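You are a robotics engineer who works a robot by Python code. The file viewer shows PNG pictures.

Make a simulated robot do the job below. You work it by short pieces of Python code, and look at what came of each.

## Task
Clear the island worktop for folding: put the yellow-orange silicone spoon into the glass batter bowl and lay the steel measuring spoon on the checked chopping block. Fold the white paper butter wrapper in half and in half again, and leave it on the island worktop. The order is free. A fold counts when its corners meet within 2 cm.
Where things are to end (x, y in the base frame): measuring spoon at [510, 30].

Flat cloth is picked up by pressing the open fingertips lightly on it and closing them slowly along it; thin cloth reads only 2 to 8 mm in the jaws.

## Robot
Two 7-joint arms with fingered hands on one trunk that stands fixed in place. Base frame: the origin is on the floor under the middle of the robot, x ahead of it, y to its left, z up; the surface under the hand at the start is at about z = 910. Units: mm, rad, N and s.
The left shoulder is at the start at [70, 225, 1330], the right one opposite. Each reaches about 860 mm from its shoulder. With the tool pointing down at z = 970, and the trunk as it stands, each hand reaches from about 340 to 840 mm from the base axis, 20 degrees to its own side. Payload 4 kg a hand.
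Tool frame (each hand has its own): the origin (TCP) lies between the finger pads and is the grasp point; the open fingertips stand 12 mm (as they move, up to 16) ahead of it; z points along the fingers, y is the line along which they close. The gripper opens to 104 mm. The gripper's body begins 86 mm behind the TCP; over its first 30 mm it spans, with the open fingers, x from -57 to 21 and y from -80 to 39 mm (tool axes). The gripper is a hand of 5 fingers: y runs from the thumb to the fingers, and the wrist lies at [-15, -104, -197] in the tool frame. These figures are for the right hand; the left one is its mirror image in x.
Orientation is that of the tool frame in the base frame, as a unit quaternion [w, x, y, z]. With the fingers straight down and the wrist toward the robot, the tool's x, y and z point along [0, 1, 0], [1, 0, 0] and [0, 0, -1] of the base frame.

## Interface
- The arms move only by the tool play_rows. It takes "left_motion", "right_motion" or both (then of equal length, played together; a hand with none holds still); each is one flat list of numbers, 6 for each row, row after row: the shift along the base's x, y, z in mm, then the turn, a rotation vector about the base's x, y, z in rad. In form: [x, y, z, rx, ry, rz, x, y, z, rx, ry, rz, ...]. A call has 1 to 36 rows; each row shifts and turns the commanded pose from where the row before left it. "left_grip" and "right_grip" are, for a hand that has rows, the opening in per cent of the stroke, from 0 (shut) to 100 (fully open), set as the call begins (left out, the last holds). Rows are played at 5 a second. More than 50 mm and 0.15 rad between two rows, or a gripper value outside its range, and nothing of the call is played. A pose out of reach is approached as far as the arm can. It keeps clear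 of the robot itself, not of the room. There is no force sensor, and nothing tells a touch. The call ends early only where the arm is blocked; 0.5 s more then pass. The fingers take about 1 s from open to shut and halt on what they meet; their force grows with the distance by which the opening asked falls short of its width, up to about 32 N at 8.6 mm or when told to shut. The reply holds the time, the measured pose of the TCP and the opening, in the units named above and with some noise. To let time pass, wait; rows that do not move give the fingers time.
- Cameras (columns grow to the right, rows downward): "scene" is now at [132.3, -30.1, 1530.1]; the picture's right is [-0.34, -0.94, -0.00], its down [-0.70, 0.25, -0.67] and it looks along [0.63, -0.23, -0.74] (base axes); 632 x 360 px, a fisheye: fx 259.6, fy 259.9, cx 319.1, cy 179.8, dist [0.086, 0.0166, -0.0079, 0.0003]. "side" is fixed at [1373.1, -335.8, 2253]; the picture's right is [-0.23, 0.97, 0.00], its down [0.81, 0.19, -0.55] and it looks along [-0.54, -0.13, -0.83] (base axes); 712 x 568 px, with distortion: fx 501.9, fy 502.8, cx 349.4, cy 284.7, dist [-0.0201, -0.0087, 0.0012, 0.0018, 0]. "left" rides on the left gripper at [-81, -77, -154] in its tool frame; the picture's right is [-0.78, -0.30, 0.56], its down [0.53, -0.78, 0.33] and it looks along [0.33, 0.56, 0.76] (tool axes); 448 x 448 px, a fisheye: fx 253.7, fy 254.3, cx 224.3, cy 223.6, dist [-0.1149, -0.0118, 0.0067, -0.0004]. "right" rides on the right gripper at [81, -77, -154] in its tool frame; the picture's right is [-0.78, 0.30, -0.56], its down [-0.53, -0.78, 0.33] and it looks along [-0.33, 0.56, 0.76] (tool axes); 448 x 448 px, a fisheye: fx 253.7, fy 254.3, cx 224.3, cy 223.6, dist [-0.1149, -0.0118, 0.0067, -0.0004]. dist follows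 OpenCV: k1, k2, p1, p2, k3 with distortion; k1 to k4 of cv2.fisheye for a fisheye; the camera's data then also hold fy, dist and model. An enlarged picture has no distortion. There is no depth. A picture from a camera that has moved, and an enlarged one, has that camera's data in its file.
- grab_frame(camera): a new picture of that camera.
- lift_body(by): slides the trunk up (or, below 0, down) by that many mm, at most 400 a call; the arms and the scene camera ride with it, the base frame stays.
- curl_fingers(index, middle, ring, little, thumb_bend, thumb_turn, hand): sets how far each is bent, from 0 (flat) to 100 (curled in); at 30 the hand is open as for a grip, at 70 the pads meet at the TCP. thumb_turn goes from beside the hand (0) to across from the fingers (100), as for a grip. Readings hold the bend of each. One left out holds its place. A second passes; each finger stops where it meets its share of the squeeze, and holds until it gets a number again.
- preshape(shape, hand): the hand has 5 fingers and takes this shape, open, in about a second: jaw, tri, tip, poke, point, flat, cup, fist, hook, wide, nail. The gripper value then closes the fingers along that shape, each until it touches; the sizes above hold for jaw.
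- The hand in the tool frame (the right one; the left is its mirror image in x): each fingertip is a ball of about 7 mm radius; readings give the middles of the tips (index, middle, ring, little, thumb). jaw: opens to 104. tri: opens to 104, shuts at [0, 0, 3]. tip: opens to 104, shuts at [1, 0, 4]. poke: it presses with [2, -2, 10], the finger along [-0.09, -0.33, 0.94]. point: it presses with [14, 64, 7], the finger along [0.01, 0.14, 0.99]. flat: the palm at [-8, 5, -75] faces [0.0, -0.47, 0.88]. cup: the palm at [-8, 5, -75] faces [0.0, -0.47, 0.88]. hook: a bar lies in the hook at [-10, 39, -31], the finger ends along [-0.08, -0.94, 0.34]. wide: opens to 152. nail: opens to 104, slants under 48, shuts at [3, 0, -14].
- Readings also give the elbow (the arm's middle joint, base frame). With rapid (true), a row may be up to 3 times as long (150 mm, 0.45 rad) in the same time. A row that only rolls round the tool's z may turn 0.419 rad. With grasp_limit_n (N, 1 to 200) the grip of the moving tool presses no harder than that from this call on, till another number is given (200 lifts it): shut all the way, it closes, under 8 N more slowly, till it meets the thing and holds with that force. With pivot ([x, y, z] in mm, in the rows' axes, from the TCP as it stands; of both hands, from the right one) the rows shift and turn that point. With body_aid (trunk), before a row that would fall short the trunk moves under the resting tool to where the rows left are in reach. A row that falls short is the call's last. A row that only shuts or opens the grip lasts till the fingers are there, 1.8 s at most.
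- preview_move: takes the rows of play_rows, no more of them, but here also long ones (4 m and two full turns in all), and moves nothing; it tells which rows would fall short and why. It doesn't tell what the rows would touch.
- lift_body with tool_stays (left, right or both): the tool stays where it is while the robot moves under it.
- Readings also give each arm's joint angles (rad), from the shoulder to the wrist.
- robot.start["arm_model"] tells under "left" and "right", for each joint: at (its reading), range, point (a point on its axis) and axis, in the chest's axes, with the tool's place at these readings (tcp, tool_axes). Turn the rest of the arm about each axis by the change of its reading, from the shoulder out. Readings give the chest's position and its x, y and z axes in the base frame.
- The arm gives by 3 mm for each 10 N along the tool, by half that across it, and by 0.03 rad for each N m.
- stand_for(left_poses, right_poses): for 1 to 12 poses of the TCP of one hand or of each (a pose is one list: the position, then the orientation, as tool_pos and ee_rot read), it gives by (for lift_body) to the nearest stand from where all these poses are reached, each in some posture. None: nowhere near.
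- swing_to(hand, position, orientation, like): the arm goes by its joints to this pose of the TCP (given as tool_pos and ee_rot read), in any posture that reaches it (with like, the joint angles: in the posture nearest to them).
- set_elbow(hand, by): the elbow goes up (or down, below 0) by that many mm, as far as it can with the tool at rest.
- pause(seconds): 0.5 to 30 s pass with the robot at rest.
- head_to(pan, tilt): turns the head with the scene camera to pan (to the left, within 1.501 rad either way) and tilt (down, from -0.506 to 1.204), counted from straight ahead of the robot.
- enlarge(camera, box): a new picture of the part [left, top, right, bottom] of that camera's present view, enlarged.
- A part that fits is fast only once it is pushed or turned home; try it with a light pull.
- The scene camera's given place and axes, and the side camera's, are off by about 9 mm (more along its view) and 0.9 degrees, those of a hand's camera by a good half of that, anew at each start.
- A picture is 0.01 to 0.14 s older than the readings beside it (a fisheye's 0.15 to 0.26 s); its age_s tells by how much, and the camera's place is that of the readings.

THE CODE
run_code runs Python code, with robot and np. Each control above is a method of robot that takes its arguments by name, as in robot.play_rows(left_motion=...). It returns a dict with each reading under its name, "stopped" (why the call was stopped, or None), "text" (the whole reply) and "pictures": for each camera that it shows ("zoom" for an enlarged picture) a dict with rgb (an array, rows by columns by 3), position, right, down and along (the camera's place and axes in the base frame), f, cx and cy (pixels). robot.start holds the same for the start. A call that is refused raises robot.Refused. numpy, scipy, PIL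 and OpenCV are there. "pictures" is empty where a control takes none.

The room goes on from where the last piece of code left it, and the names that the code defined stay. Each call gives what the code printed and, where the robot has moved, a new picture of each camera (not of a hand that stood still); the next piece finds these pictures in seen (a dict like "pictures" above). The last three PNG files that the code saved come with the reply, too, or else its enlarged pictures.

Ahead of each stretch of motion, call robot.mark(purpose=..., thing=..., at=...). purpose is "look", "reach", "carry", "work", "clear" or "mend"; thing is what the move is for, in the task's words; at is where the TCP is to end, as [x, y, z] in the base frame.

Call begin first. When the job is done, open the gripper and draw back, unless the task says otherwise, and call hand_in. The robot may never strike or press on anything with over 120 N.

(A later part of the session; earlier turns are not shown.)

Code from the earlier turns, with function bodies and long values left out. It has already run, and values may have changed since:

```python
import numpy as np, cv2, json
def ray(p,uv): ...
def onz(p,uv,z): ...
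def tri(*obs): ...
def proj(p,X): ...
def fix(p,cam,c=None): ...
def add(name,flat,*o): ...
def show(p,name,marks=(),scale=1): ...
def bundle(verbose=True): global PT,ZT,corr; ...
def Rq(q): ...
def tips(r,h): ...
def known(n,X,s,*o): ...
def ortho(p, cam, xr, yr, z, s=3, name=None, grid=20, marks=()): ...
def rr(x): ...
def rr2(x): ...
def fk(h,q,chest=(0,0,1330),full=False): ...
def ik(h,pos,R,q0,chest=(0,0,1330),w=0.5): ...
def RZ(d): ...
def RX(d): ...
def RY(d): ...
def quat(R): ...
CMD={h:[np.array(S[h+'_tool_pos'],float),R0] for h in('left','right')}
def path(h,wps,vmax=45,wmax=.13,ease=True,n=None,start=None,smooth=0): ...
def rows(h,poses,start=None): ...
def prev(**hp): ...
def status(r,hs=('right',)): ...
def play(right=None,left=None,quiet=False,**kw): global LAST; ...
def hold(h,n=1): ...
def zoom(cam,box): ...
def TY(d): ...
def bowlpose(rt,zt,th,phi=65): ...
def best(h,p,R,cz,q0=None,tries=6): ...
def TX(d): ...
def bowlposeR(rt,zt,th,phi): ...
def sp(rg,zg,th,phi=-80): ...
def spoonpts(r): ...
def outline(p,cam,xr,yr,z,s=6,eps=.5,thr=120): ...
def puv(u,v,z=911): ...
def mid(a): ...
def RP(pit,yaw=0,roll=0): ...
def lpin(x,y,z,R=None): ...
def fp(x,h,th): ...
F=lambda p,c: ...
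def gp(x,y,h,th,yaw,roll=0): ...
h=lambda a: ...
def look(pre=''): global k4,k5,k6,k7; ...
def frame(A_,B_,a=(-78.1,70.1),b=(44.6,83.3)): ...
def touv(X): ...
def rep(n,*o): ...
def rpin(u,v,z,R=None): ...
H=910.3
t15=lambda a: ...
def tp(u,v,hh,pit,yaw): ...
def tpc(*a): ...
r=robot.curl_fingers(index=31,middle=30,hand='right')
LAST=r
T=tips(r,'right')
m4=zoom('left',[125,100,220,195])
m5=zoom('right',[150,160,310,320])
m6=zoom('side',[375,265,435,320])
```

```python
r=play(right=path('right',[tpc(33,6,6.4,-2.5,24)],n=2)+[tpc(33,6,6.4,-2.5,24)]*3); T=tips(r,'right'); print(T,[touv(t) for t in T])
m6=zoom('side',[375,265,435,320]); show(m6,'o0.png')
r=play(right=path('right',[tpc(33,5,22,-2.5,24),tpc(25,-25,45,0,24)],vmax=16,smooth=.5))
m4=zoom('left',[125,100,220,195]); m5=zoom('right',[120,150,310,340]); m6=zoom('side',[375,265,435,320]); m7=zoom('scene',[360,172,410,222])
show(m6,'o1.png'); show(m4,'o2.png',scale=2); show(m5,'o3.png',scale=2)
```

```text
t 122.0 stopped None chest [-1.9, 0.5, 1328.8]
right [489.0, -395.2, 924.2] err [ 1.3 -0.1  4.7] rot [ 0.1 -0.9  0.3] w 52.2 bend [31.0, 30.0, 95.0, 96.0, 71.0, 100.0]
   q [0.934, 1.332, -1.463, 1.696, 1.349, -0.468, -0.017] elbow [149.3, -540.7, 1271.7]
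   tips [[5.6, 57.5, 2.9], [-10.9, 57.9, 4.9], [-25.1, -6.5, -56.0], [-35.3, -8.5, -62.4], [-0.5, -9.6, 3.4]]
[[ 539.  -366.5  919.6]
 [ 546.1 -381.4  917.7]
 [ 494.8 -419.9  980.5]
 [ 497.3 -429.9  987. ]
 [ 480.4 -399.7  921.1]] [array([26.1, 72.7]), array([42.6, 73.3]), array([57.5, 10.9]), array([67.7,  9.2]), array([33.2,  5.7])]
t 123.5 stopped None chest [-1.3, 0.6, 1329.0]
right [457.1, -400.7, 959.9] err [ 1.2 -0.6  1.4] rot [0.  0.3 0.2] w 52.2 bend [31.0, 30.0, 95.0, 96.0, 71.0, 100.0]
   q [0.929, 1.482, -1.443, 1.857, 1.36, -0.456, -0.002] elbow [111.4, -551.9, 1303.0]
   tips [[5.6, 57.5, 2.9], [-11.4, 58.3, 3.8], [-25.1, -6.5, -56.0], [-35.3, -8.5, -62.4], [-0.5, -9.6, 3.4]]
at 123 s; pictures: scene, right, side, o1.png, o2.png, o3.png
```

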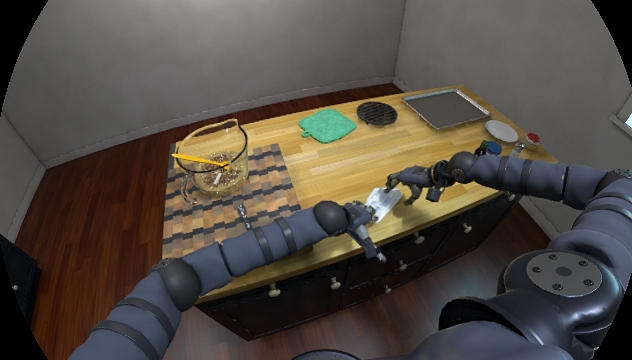

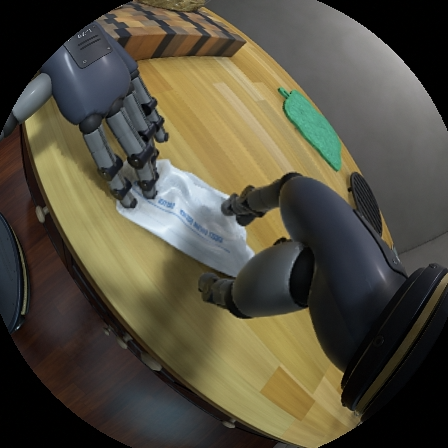

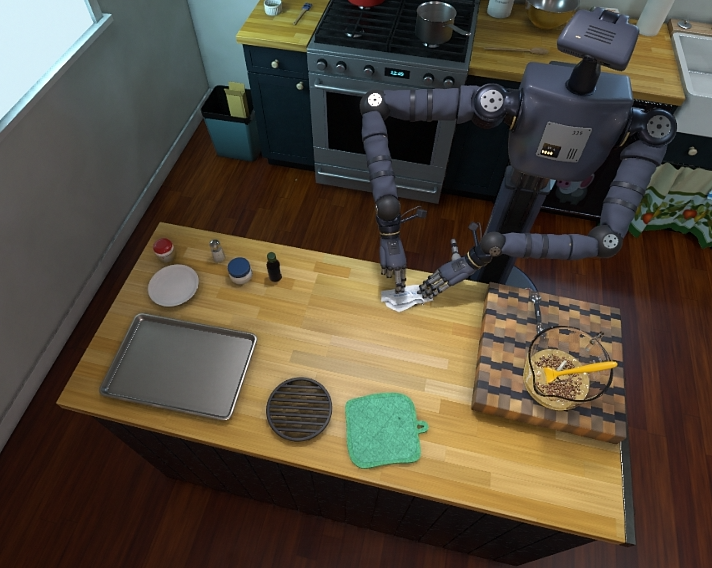

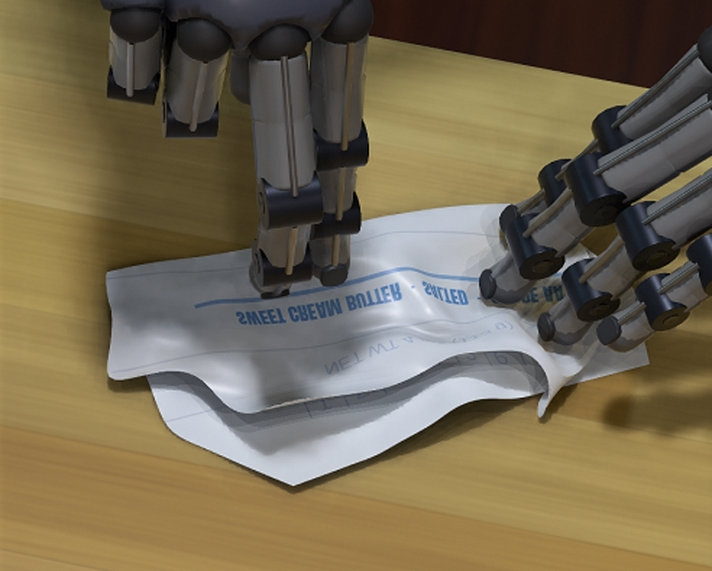

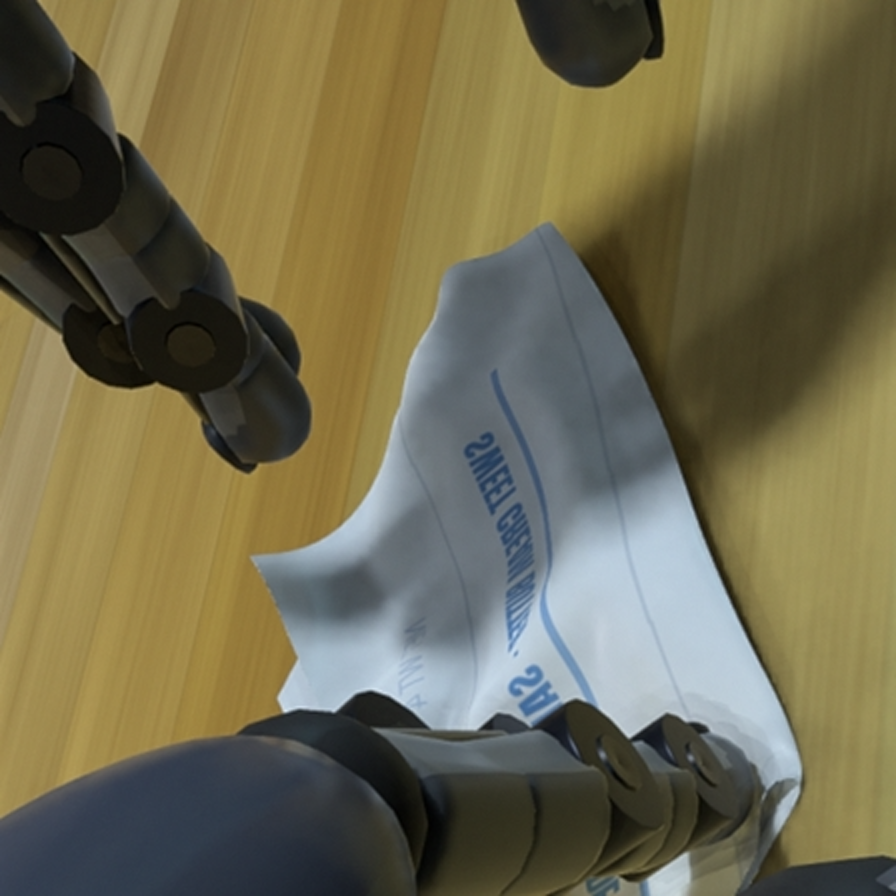

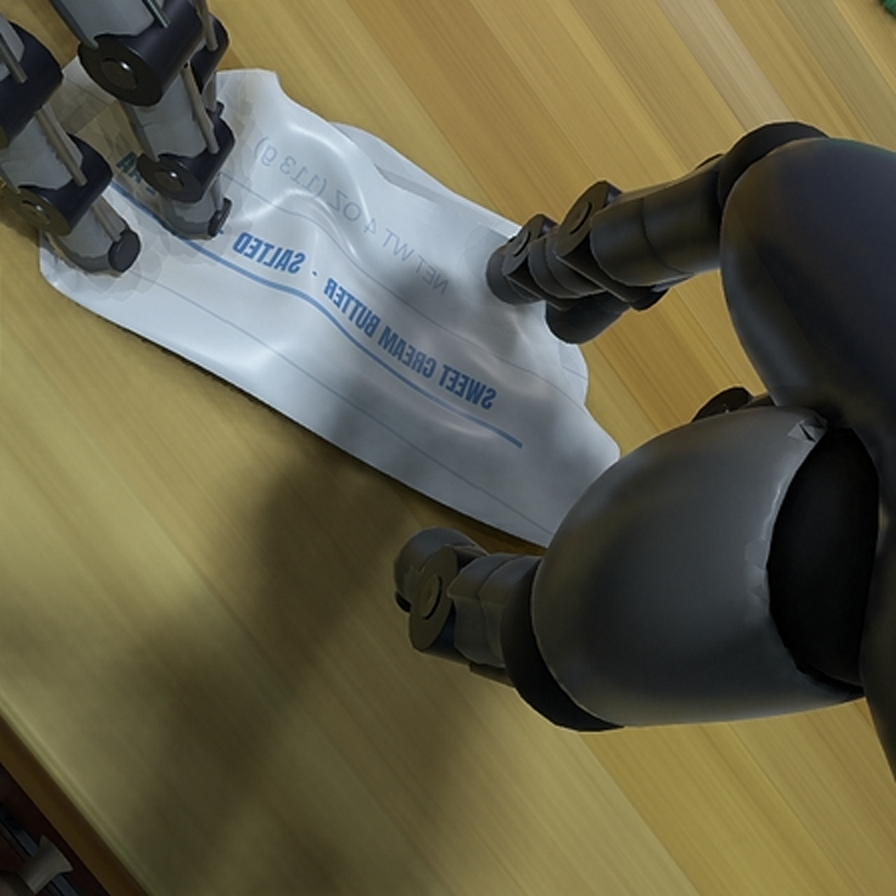

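```python
M6=F(m6,'side');M7=F(m7,'scene');M4=F(m4,'left');M5=F(m5,'right')
Bn=rep('B',(M6,(295,486)),(M4,h((278,697))))
Cn=rep('C',(M6,(248,413)),(M4,h((251,556))))
print('BC',np.linalg.norm(Bn-Cn))
rep('tipR',(M6,(111,378)),(M4,h((447,268))),(M5,h((619,452))))
rep('apexR',(M6,(107,272)),(M4,h((548,223))))
rep('stripe end',(M6,(195,305)),(M4,h((494,371))),(M5,h((521,445))))
rep('stripe kink',(M6,(405,269)),(M4,h((545,595))),(M5,h((305,297))))
rep('prot',(M6,(542,417)),(M5,h((274,71))))
print('A',touv(onz(M6,(648,365),911)))
for uv_ in [(800,770),(750,660),(710,560),(680,475),(640,370),(595,285)]:
    print('fold silhouette',touv(onz(M4,h(uv_),914)))
show(m7,'o1.png',scale=1.5); ortho(m6,'side',(400,590),(-470,-240),913,4,'o2.png')
```

```text
B [ 560.7 -368.5  913.4] uv [36.5 91.8] h 3.1 [0.2, 0.2]
C [ 549.8 -384.6  929.2] uv [47.  75.4] h 18.9 [2.0, 2.0]
BC 25.082405295183506
tipR [ 532.4 -432.   916.5] uv [83.5 40.6] h 6.2 [5.4, 9.0, 4.3]
apexR [ 502.3 -436.7  917.4] uv [75.9 11.1] h 7.1 [1.1, 1.1]
stripe end [ 508.3 -408.1  918.5] uv [52. 28.] h 8.2 [1.2, 0.8, 0.5]
stripe kink [ 481.7 -349.3  922.8] uv [-12.5  27. ] h 12.5 [1.2, 1.7, 1.4]
prot [ 519.5 -298.6  913.7] uv [-44.   81.8] h 3.4 [2.1, 2.1]
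A [-79.1  68. ]
fold silhouette [-59.9   3.2]
fold silhouette [-38.1   4.7]
fold silhouette [-16.8   5.5]
fold silhouette [2.5 5.6]
fold silhouette [29.3  6.2]
fold silhouette [56.3  8.9]
at 123 s; pictures: o1.png, o2.png
```

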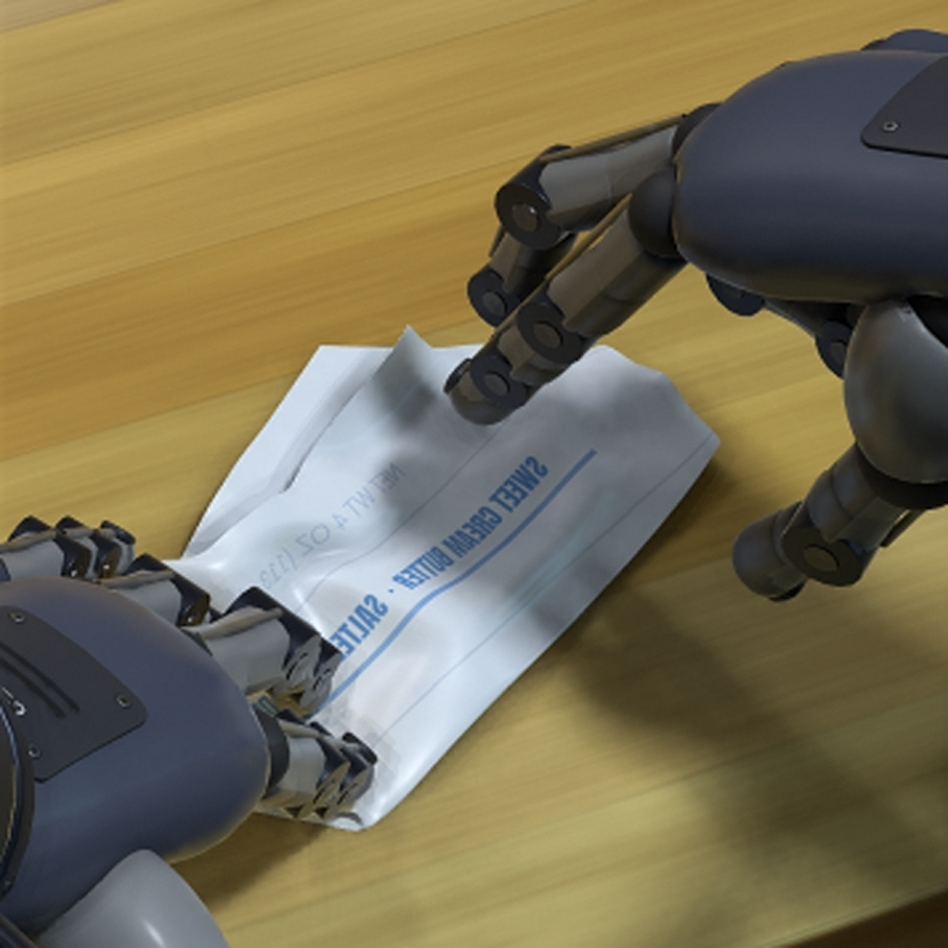

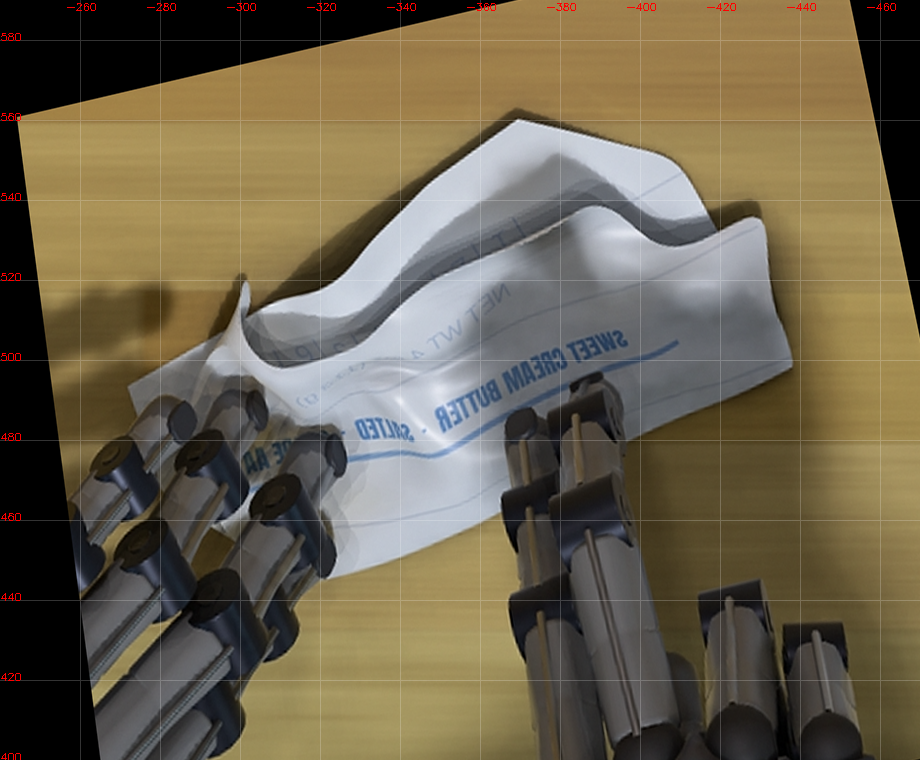

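```python
robot.mark(purpose='work',thing='white paper butter wrapper',at=[float(v) for v in puv(-12,-48,920)])
MID=np.array([-2.9,57.9,3.4])
def dp(u,v,hh,yaw=26,pit=-5):
    R=RP(pit,yaw)*TY(-2.5); return puv(u,v,H+hh)-R.apply(MID)-[1.2,-.5,0],R
p,R=dp(0,0,0); print((R.apply([5.6,57.5,2.9])-R.apply([-11.4,58.3,3.8])), R.apply([-.5,-9.6,3.4])-R.apply(MID))
pp=path('right',[dp(57,12,28,30)],n=3,ease=False)
pp+=[dp(57,12,16,30),dp(57,12.5,7,30),dp(57,12.5,4.3,30),dp(57,12.5,4.3,30)]
r=play(right=pp); T=tips(r,'right'); print(T[:2],[touv(t) for t in T[:2]])
m4=zoom('left',[125,100,220,195]); m6=zoom('side',[375,265,435,320]); show(m6,'o1.png'); show(m4,'o2.png',scale=2)
```

```text
[-8.2 15.   0.2] [-61.5 -27.3   5.8]
t 125.4 stopped None chest [-1.5, 0.8, 1329.2]
right [447.0, -444.3, 925.8] err [3.3 0.1 2.9] rot [ 0.  -0.4  0.1] w 52.2 bend [31.0, 30.0, 95.0, 96.0, 71.0, 100.0]
   q [0.883, 1.457, -1.45, 1.705, 1.604, -0.473, -0.408] elbow [118.1, -553.1, 1294.7]
   tips [[5.6, 57.5, 2.9], [-11.4, 58.3, 3.8], [-25.1, -6.5, -56.0], [-35.3, -8.5, -62.4], [-0.5, -9.6, 3.4]]
[[ 493.6 -411.   918. ]
 [ 502.8 -425.3  917.8]] [array([48.8, 13.4]), array([65.6, 16.1])]
at 125 s; pictures: scene, right, side, o1.png, o2.png
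```

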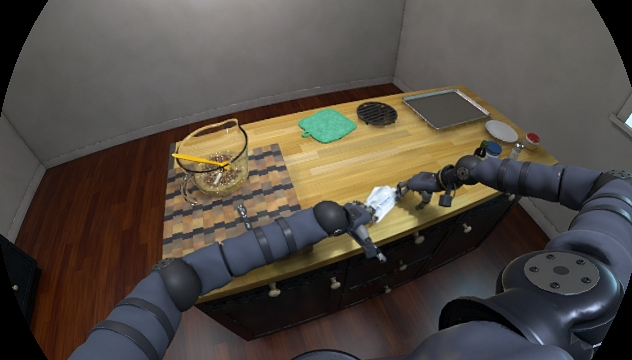

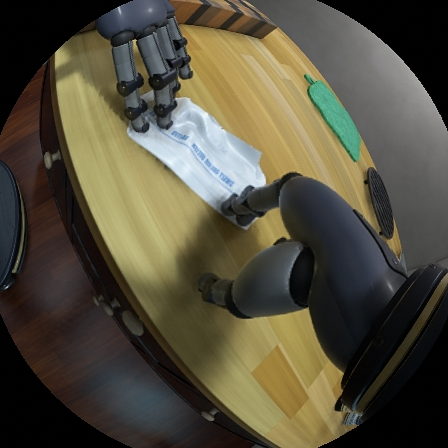

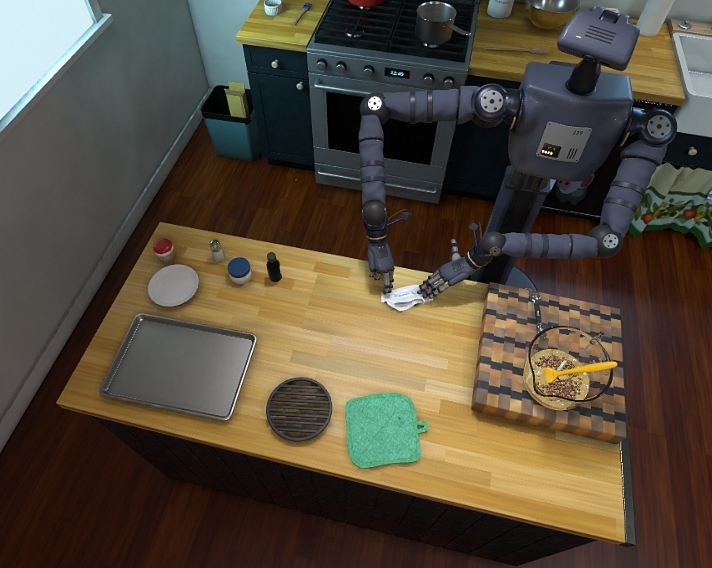

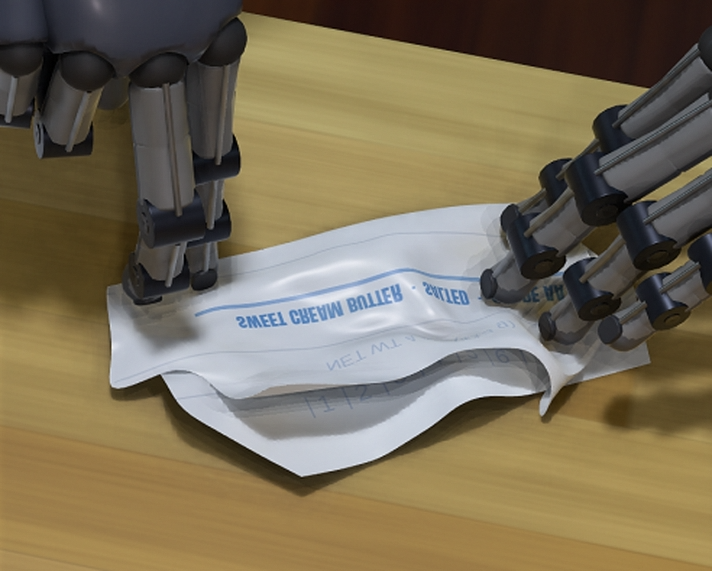

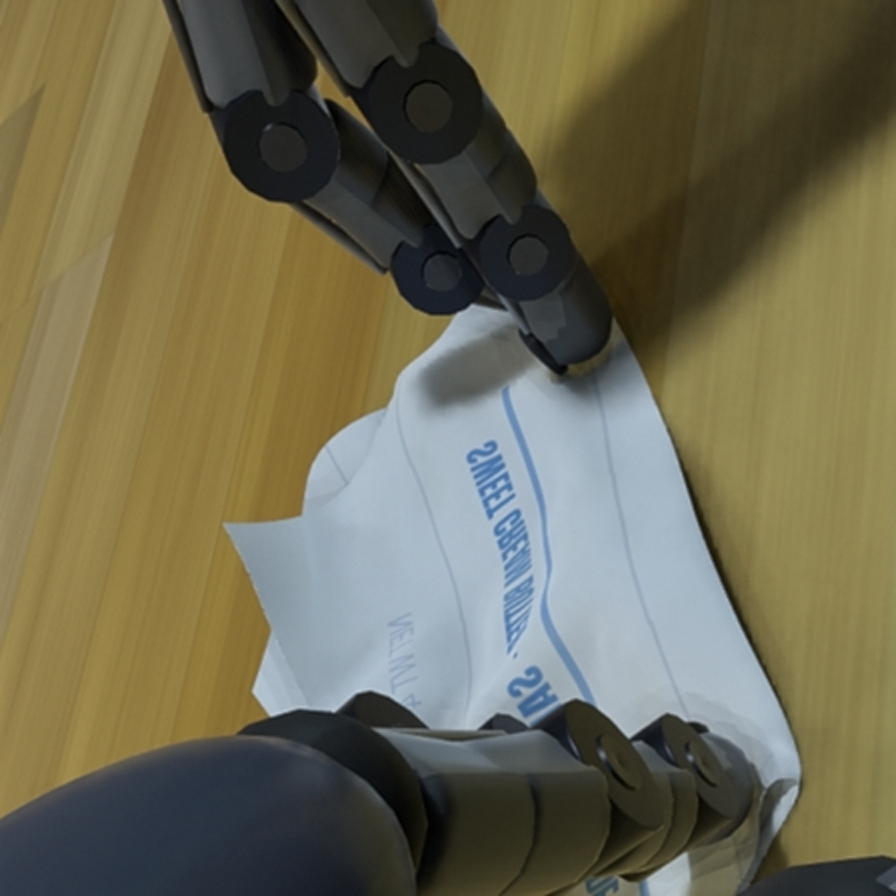

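```python
import inspect
zs=zoom('side',[375,265,435,320]); zc=zoom('scene',[360,172,410,222]); zr=zoom('right',[120,150,310,340])
show(zs,'a.png'); show(zc,'b.png'); show(zr,'c.png')
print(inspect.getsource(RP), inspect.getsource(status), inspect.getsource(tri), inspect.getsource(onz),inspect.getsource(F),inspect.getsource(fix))
print(tips(LAST,'right'),tips(LAST,'left'))
```

```text
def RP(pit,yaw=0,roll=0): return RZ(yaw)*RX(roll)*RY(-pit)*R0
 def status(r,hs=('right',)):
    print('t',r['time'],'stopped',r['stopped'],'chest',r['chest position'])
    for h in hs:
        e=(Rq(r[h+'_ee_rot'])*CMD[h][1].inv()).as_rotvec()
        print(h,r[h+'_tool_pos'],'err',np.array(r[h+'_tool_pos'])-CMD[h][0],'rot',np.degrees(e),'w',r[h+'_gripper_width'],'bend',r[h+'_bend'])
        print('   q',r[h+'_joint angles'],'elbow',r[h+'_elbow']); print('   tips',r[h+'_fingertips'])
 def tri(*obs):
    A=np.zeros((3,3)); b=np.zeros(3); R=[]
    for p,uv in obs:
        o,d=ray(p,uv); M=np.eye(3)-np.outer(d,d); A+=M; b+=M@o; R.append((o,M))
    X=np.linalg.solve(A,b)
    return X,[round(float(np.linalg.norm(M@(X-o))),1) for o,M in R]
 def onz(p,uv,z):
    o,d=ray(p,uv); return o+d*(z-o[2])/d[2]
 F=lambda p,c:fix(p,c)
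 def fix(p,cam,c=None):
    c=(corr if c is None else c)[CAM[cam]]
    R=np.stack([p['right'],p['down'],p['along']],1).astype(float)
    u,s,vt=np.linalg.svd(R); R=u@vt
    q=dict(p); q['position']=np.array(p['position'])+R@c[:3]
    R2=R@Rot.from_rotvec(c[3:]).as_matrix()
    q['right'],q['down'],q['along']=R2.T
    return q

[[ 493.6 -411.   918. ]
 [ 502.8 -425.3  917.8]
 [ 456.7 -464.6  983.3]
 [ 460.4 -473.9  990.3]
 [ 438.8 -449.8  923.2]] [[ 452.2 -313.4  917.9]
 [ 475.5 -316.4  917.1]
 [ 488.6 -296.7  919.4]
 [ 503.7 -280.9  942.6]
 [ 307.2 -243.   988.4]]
at 125 s; pictures: a.png, b.png, c.png
```

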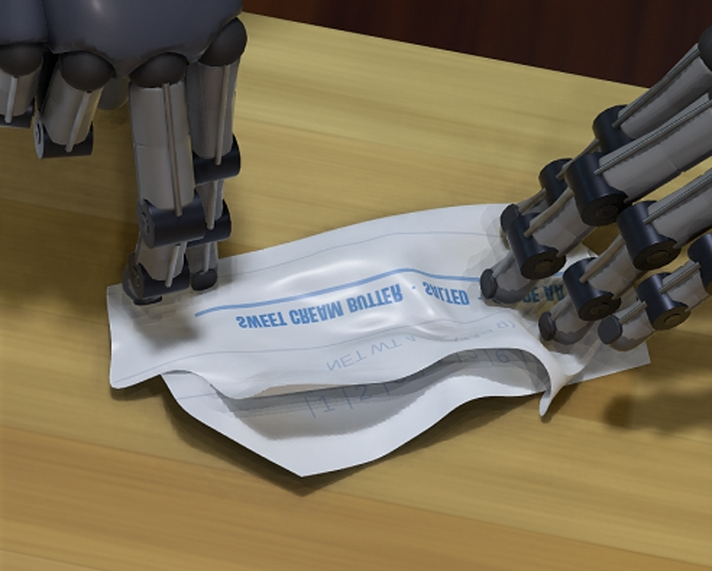

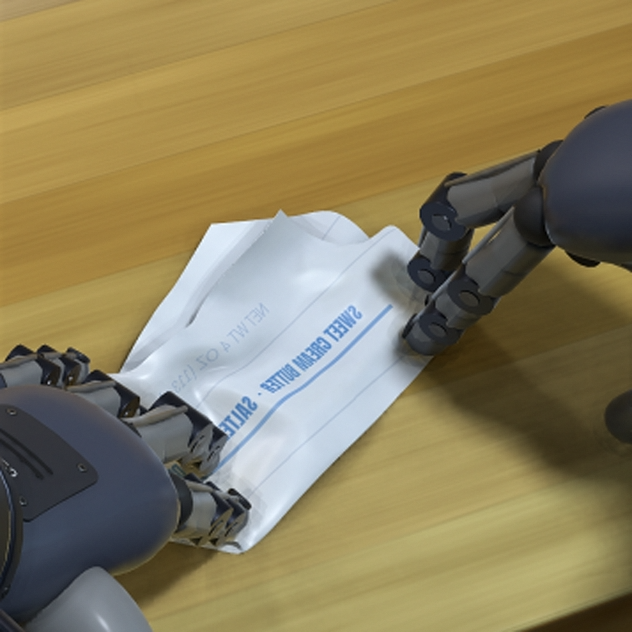

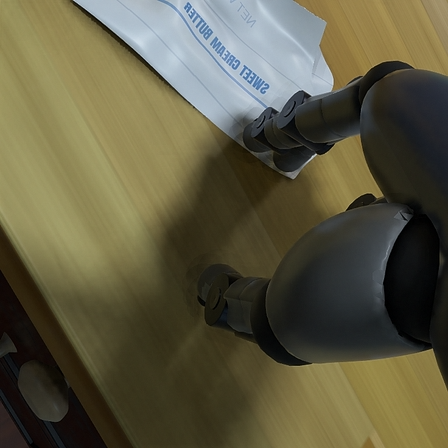

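```python
print(touv((tips(LAST,'right')[0]+tips(LAST,'right')[1])/2), touv(CMD['right'][0]+CMD['right'][1].apply(MID)))
robot.mark(purpose='work',thing='butter wrapper',at=[float(v) for v in dp(24,7.5,4.3,yaw=20)[0]])
cur=CMD['right']
ps=[(cur[0]+[0,0,8],cur[1]), dp(48,11,22,yaw=24), dp(32,8,23,yaw=21), dp(24,7.5,17,yaw=20), dp(24,7.5,9,yaw=20), dp(24,7.5,4.3,yaw=20), dp(24,7.5,4.3,yaw=20)]
r=play(right=ps)
print([touv(t) for t in tips(r,'right')[:2]], tips(r,'right')[:2,2])
zs=zoom('side',[375,265,435,320]); zc=zoom('scene',[360,172,410,222]); zr=zoom('right',[120,150,310,340])
show(zs,'a.png'); show(zc,'b.png'); show(zr,'c.png')
```

```text
[57.2 14.7] [56.1 11.6]
t 127.1 stopped None chest [-1.3, 0.8, 1329.3]
right [425.4, -406.4, 926.6] err [3.2 0.4 3.7] rot [ 0.1 -0.5  0.5] w 52.4 bend [31.0, 30.0, 95.0, 96.0, 71.0, 100.0]
   q [0.841, 1.487, -1.463, 1.909, 1.026, -0.469, 0.321] elbow [109.1, -550.9, 1297.7]
   tips [[5.6, 57.5, 2.9], [-11.3, 58.5, 3.1], [-25.1, -6.5, -56.0], [-35.3, -8.5, -62.4], [-0.5, -9.6, 3.4]]
[array([15. ,  9.9]), array([31.9, 10. ])] [919.  919.4]
at 127 s; pictures: scene, right, side, a.png, b.png, c.png
```

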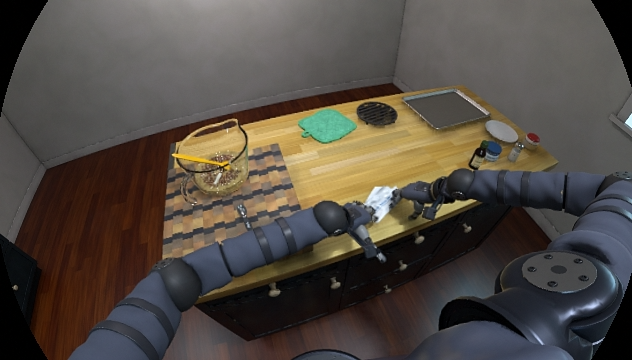

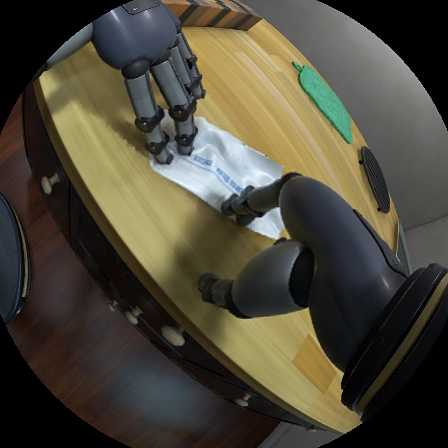

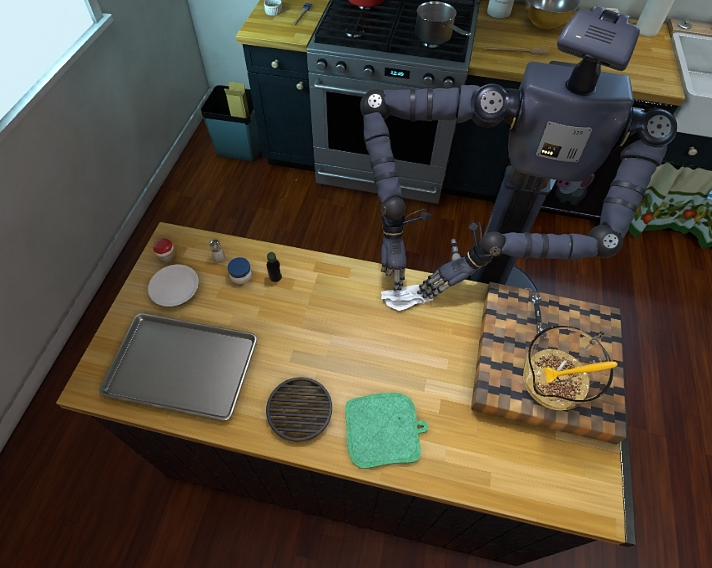

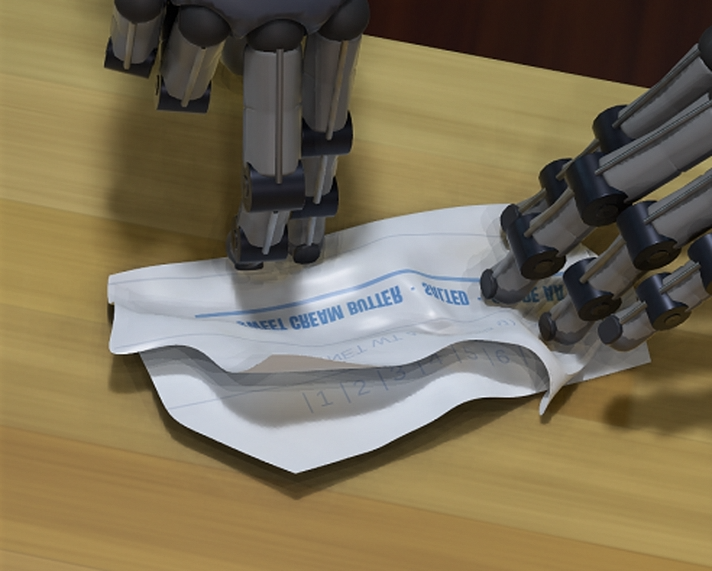

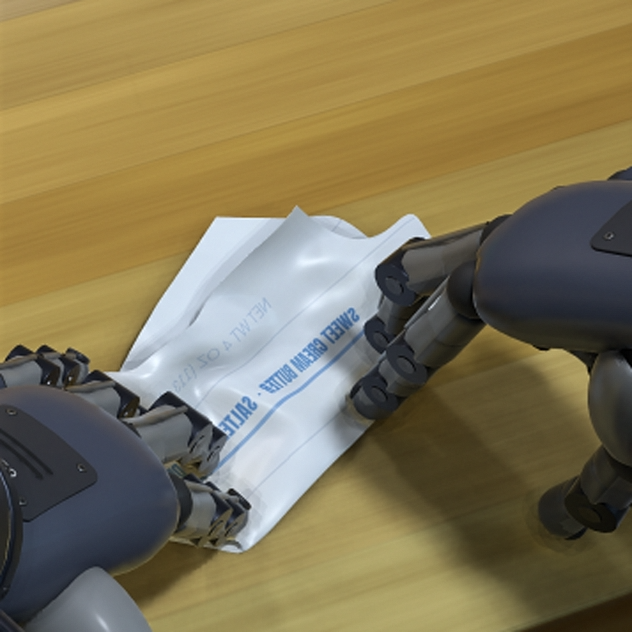

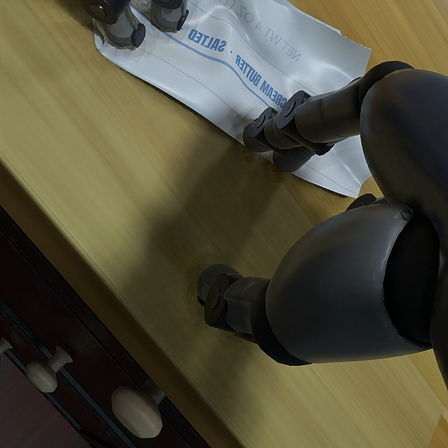

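```python
S=F(zs,'side'); Cc=F(zc,'scene'); Rr=F(zr,'right')
B=rep('B',(S,(296,473)),(Cc,(217,217)))
C=rep('C',(S,(268,356)),(Cc,(297,206)),(Rr,(371,48)))
print(np.linalg.norm(B-C))
rep('tipR',(S,(112,352)),(Cc,(411,214)))
rep('foldR',(S,(108,275)),(Rr,(357,197)))
print(robot.start.keys())
print(LAST['text'][:1500])
```

```text
B [ 560.5 -369.2  920.8] uv [37.1 91.3] h 10.5 [0.2, 0.2]
C [ 537.7 -382.9  944.9] uv [40.6 65. ] h 34.6 [0.7, 0.5, 1.0]
35.88454230369026
tipR [ 534.9 -429.6  926.1] uv [82.4 43.8] h 15.8 [0.3, 0.3]
foldR [ 502.2 -436.8  917. ] uv [75.9 11. ] h 6.7 [0.2, 0.2]
dict_keys(['stopped', 'text', 'time', 'left_tool_pos', 'left_ee_rot', 'left_gripper_width', 'left_shape', 'left_bend', 'left_fingertips', 'left_joint angles', 'left_elbow', 'right_tool_pos', 'right_ee_rot', 'right_gripper_width', 'right_shape', 'right_bend', 'right_fingertips', 'right_joint angles', 'right_elbow', 'trunk travel left (down, up)', 'chest position', 'chest axes', 'head pan, tilt', 'pictures', 'arm_model'])
time: 127.1
left_tool_pos: [427.5, -236.3, 906.7]
left_ee_rot: [0.001, 0.976, 0.214, 0.026]
left_gripper_width: 162.2
left_shape: fingers
left_bend: [12.0, 9.0, 14.0, 4.0, 5.0, 3.0]
left_fingertips: [[-9.2, 80.6, -10.6], [11.3, 94.1, -8.9], [30.8, 80.7, -10.1], [52.3, 73.0, -32.4], [-107.8, -43.0, -87.8]]
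left_joint angles: [0.911, -0.12, -1.518, 1.304, 0.637, -0.906, 0.367]
left_elbow: [329.4, 164.7, 1130.0]
right_tool_pos: [425.4, -406.4, 926.6]
right_ee_rot: [-0.004, 0.569, 0.821, -0.045]
right_gripper_width: 52.4
right_shape: fingers
right_bend: [31.0, 30.0, 95.0, 96.0, 71.0, 100.0]
right_fingertips: [[5.6, 57.5, 2.9], [-11.3, 58.5, 3.1], [-25.1, -6.5, -56.0], [-35.3, -8.5, -62.4], [-0.5, -9.6, 3.4]]
right_joint angles: [0.841, 1.487, -1.463, 1.909, 1.026, -0.469, 0.321]
right_elbow: [109.1, -550.9, 1297.7]
right joints allow a turn about the tool's z of: [0.0, 0.0]
trunk travel left (down, up): [-825.0, 115.0]
chest position: [-1.3, 0.8, 1329.3]
chest axes: [[1.0, -0.0001, 0.0007], [0.0001, 1.0, -0.0003], [-0.0007, 0.0003, 1.0]]
head pan, tilt: [-0.349, 0.84]
at 127 s; pictures: none, as the robot has not moved
```

```python
robot.mark(purpose='work',thing='butter wrapper',at=[float(v) for v in dp(-11,7,4.0,yaw=20)[0]])
cur=CMD['right']
ps=[(cur[0]+[0,0,9],cur[1]), dp(16,7.5,25,yaw=20), dp(-3,7,28,yaw=20), dp(-11,7,21,yaw=20), dp(-11,7,11,yaw=20), dp(-11,7,4.0,yaw=20), dp(-11,7,4.0,yaw=20)]
r=play(right=ps)
print([touv(t) for t in tips(r,'right')[:2]], tips(r,'right')[:2,2])
zs=zoom('side',[375,265,435,320]); zc=zoom('scene',[360,172,410,222]); zr=zoom('right',[120,120,340,340])
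show(zs,'a.png'); show(zc,'b.png'); show(zr,'c.png')
```

```text
t 128.9 stopped None chest [-1.5, 0.7, 1329.3]
right [410.5, -376.2, 925.2] err [ 2.7 -1.3  2.6] rot [-0.  -0.7  0.4] w 52.3 bend [31.0, 30.0, 95.0, 96.0, 71.0, 100.0]
   q [0.805, 1.482, -1.45, 2.016, 0.817, -0.518, 0.543] elbow [103.8, -552.8, 1296.8]
   tips [[5.6, 57.5, 2.9], [-10.3, 58.9, 3.8], [-25.1, -6.5, -56.0], [-35.3, -8.5, -62.4], [-0.5, -9.6, 3.4]]
[array([-18.5,   8.3]), array([-2.5,  8.8])] [917.7 917.4]
at 129 s; pictures: scene, right, side, a.png, b.png, c.png
```

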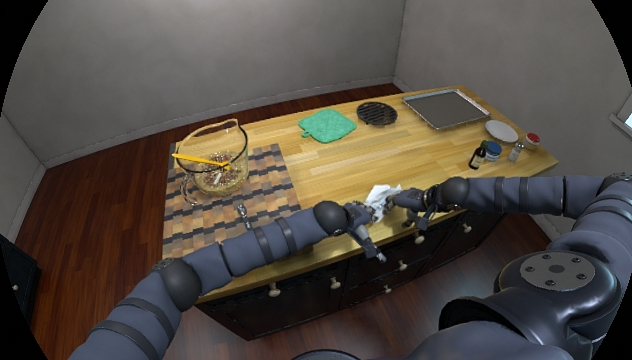

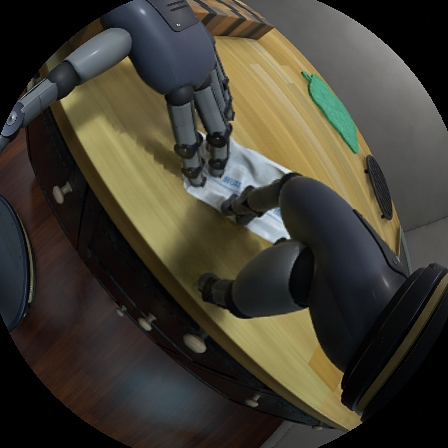

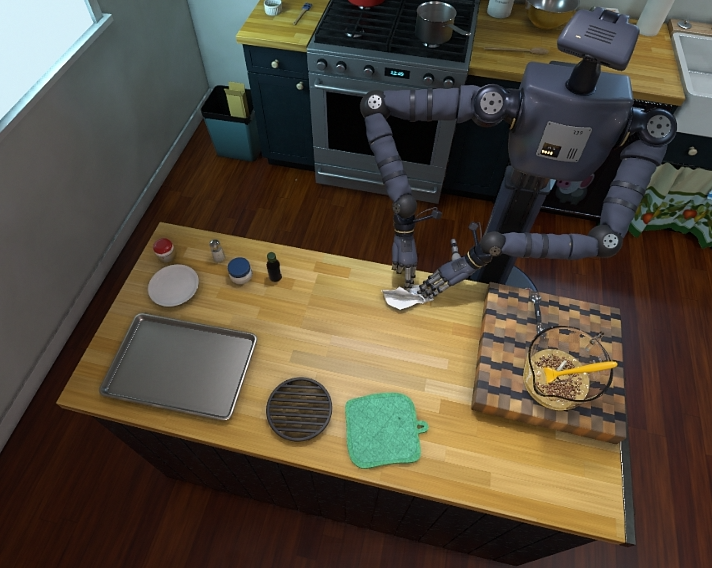

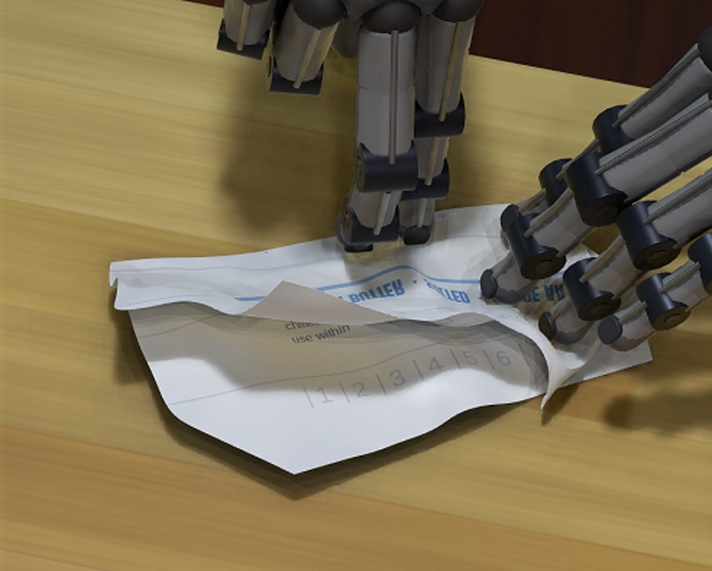

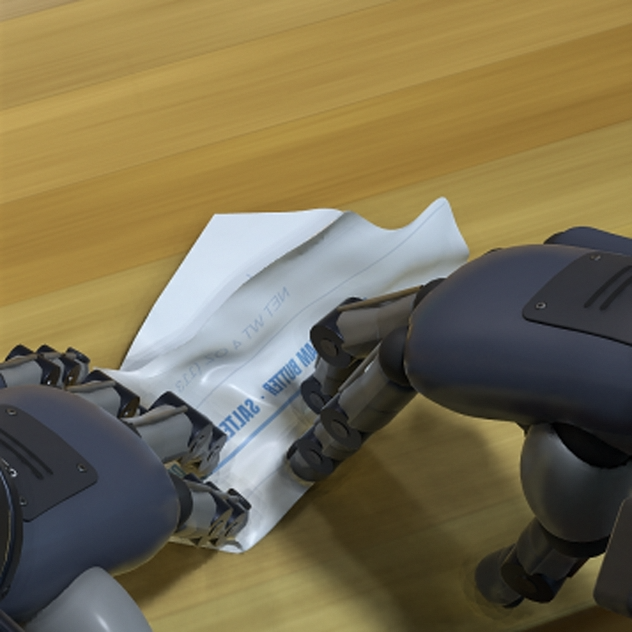

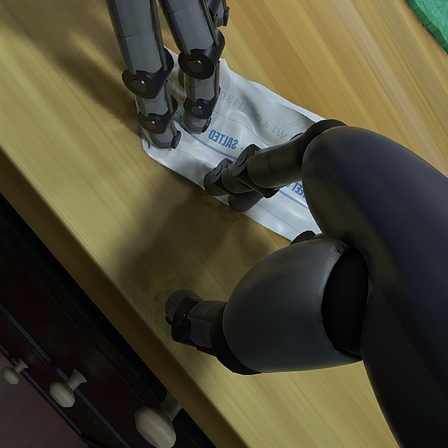

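```python
S=F(zs,'side'); Cc=F(zc,'scene'); Rr=F(zr,'right')
zl=zoom('left',[100,60,260,220]); show(zl,'a.png')
B=rep('B',(S,(295,474)),(Cc,(216,214)))
rep('tipR',(S,(115,307)),(Cc,(444,197)))
rep('foldR',(S,(109,263)),(Cc,(469,254)))
for hh in (40,45,50,55,60):
    X=onz(S,(282,281),H+hh); print(hh,touv(X),proj(Cc,X[None]) )
zr2=zoom('right',[170,60,400,290]); show(zr2,'b.png')
zs2=zoom('side',[380,280,425,315]); show(zs2,'c.png')
```

```text
B [ 561.2 -369.4  921.3] uv [37.6 91.9] h 11.0 [0.2, 0.2]
tipR [ 527.5 -432.4  941. ] uv [81.9 36. ] h 30.7 [1.4, 1.4]
foldR [ 508.3 -435.4  932.1] uv [77.1 17.1] h 21.8 [1.2, 1.2]
40 [32.1 42.9] [[338.2 246.6]]
45 [33.3 45.9] [[335.6 229.5]]
50 [34.4 49. ] [[332.9 212.3]]
55 [35.6 52.1] [[330.2 195.1]]
60 [36.8 55.2] [[327.5 177.8]]
at 130 s; pictures: a.png, b.png, c.png
```

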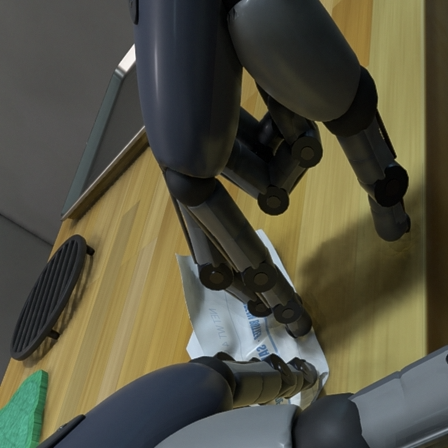

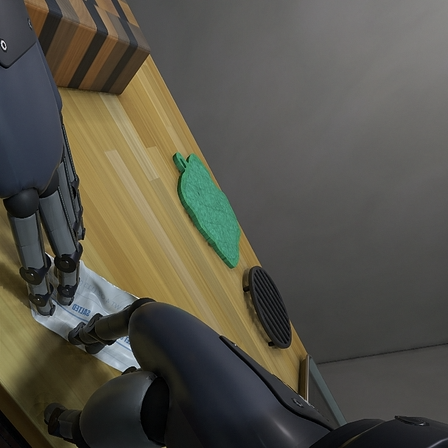

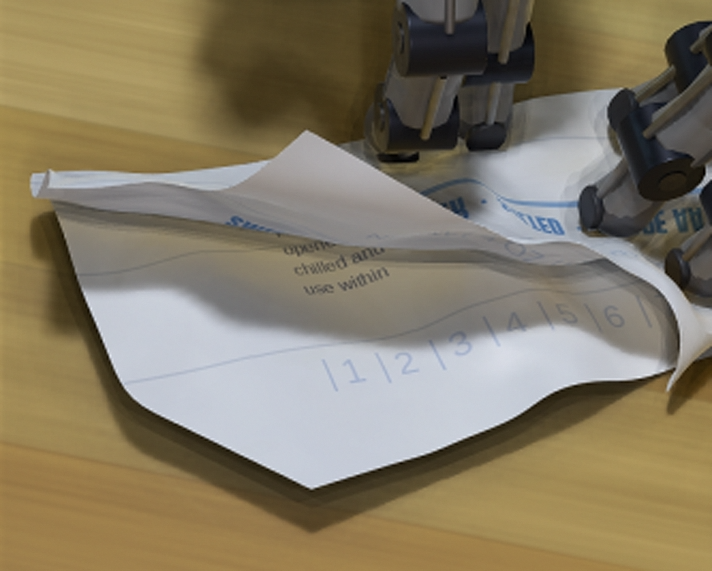

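```python
cur=CMD['left']
robot.mark(purpose='work',thing='butter wrapper',at=[float(v) for v in cur[0]+[-3,0,26]])
ps=[(cur[0]+[0,0,6],cur[1]),(cur[0]+[-1,0,16],cur[1]),(cur[0]+[-3,0,26],cur[1])]
r=play(left=ps)
zs=zoom('side',[375,265,435,320]); zc=zoom('scene',[360,172,410,222]); zr=zoom('right',[150,130,310,290])
show(zs,'a.png'); show(zc,'b.png'); show(zr,'c.png')
```

```text
t 130.9 stopped None chest [-1.0, 0.4, 1329.2]
left [424.2, -236.9, 930.2] err [-0.8 -0.4 -0.1] rot [ 0.1 -0.3 -0.2] w 161.7 bend [14.0, 10.0, 14.0, 4.0, 5.0, 3.0]
   q [0.942, -0.115, -1.496, 1.363, 0.656, -0.979, 0.382] elbow [336.5, 166.6, 1139.7]
   tips [[-8.6, 79.9, -7.9], [10.0, 92.4, -7.6], [30.8, 80.7, -10.1], [52.3, 73.0, -32.4], [-107.8, -43.0, -87.8]]
at 131 s; pictures: scene, left, side, a.png, b.png, c.png
```

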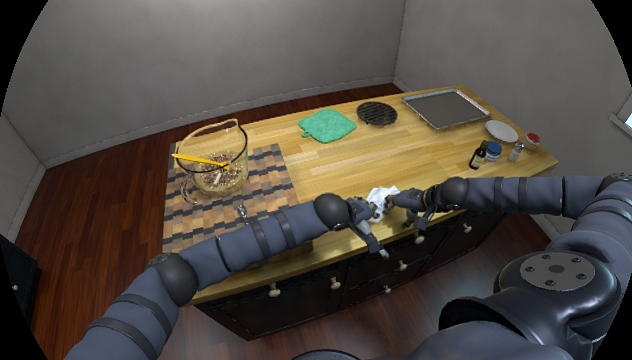

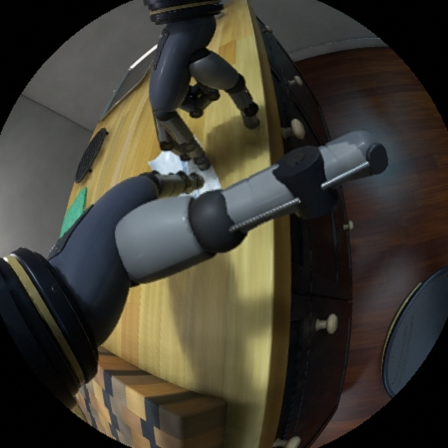

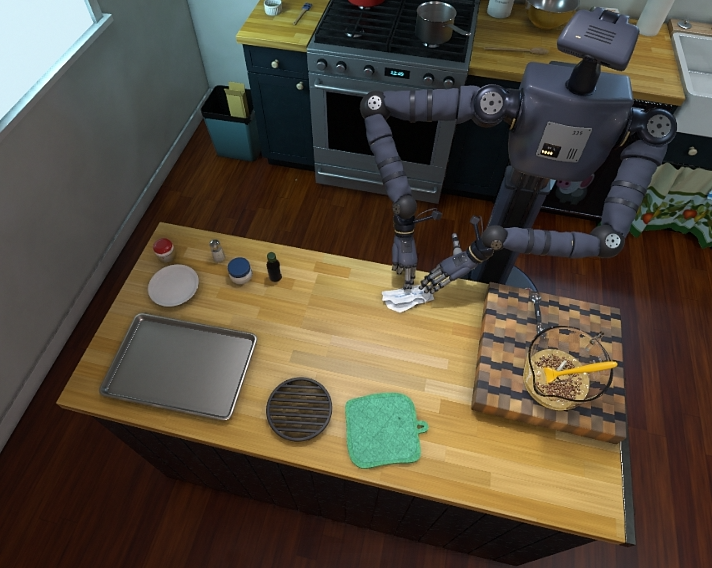

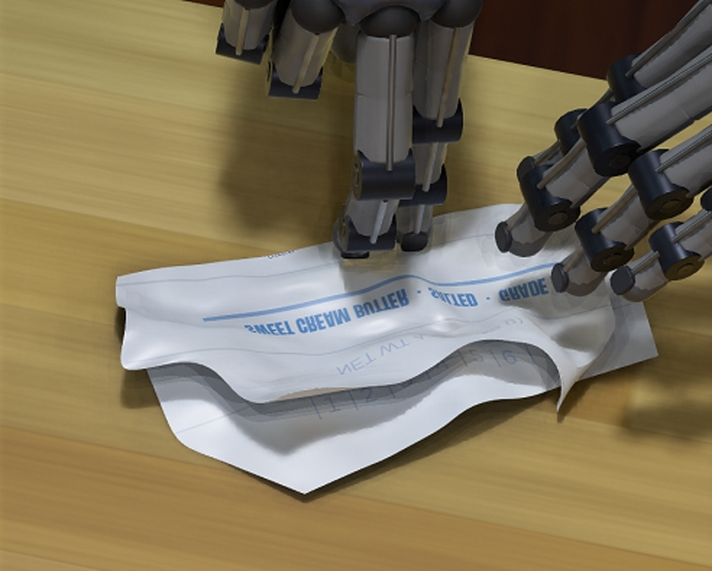

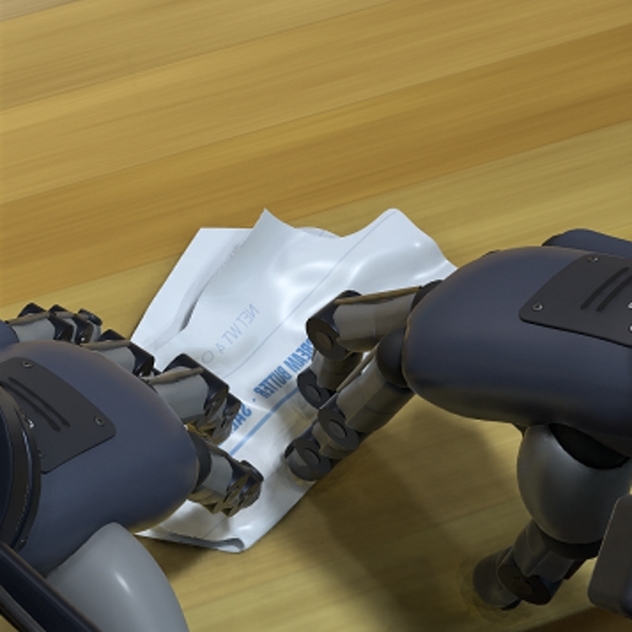

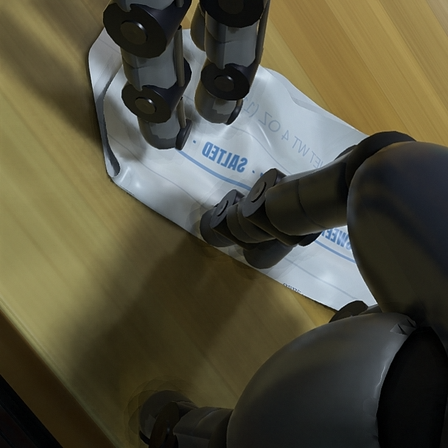

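```python
S=F(zs,'side'); Cc=F(zc,'scene'); Rr=F(zr,'right')
B=rep('B',(S,(305,494)),(Cc,(200,228)))
rep('tipR',(S,(121,366)),(Cc,(393,208)))
for hh in (15,20,25,30):
    X=onz(Cc,(264,208),H+hh); print(hh,touv(X),proj(S,X[None]) )
A=onz(S,(657,355),H+1.5); print('A',A,touv(A))
zs2=zoom('side',[410,272,440,302]); show(zs2,'a.png')
zr2=zoom('right',[165,125,235,205]); show(zr2,'b.png')
zl=zoom('left',[140,140,230,230]); show(zl,'c.png')
```

```text
B [ 562.9 -365.3  913.9] uv [34.5 95.1] h 3.6 [0.0, 0.0]
tipR [ 539.4 -425.7  926. ] uv [80.5 49.5] h 15.7 [0.7, 0.7]
15 [48.5 80.7] [[250.8 440.4]]
20 [44.4 78.6] [[264.  423.5]]
25 [40.3 76.4] [[277.2 406.5]]
30 [36.2 74.3] [[290.4 389.5]]
A [ 489.1 -269.8  911.8] [-82.5  65.5]
at 131 s; pictures: a.png, b.png, c.png
```

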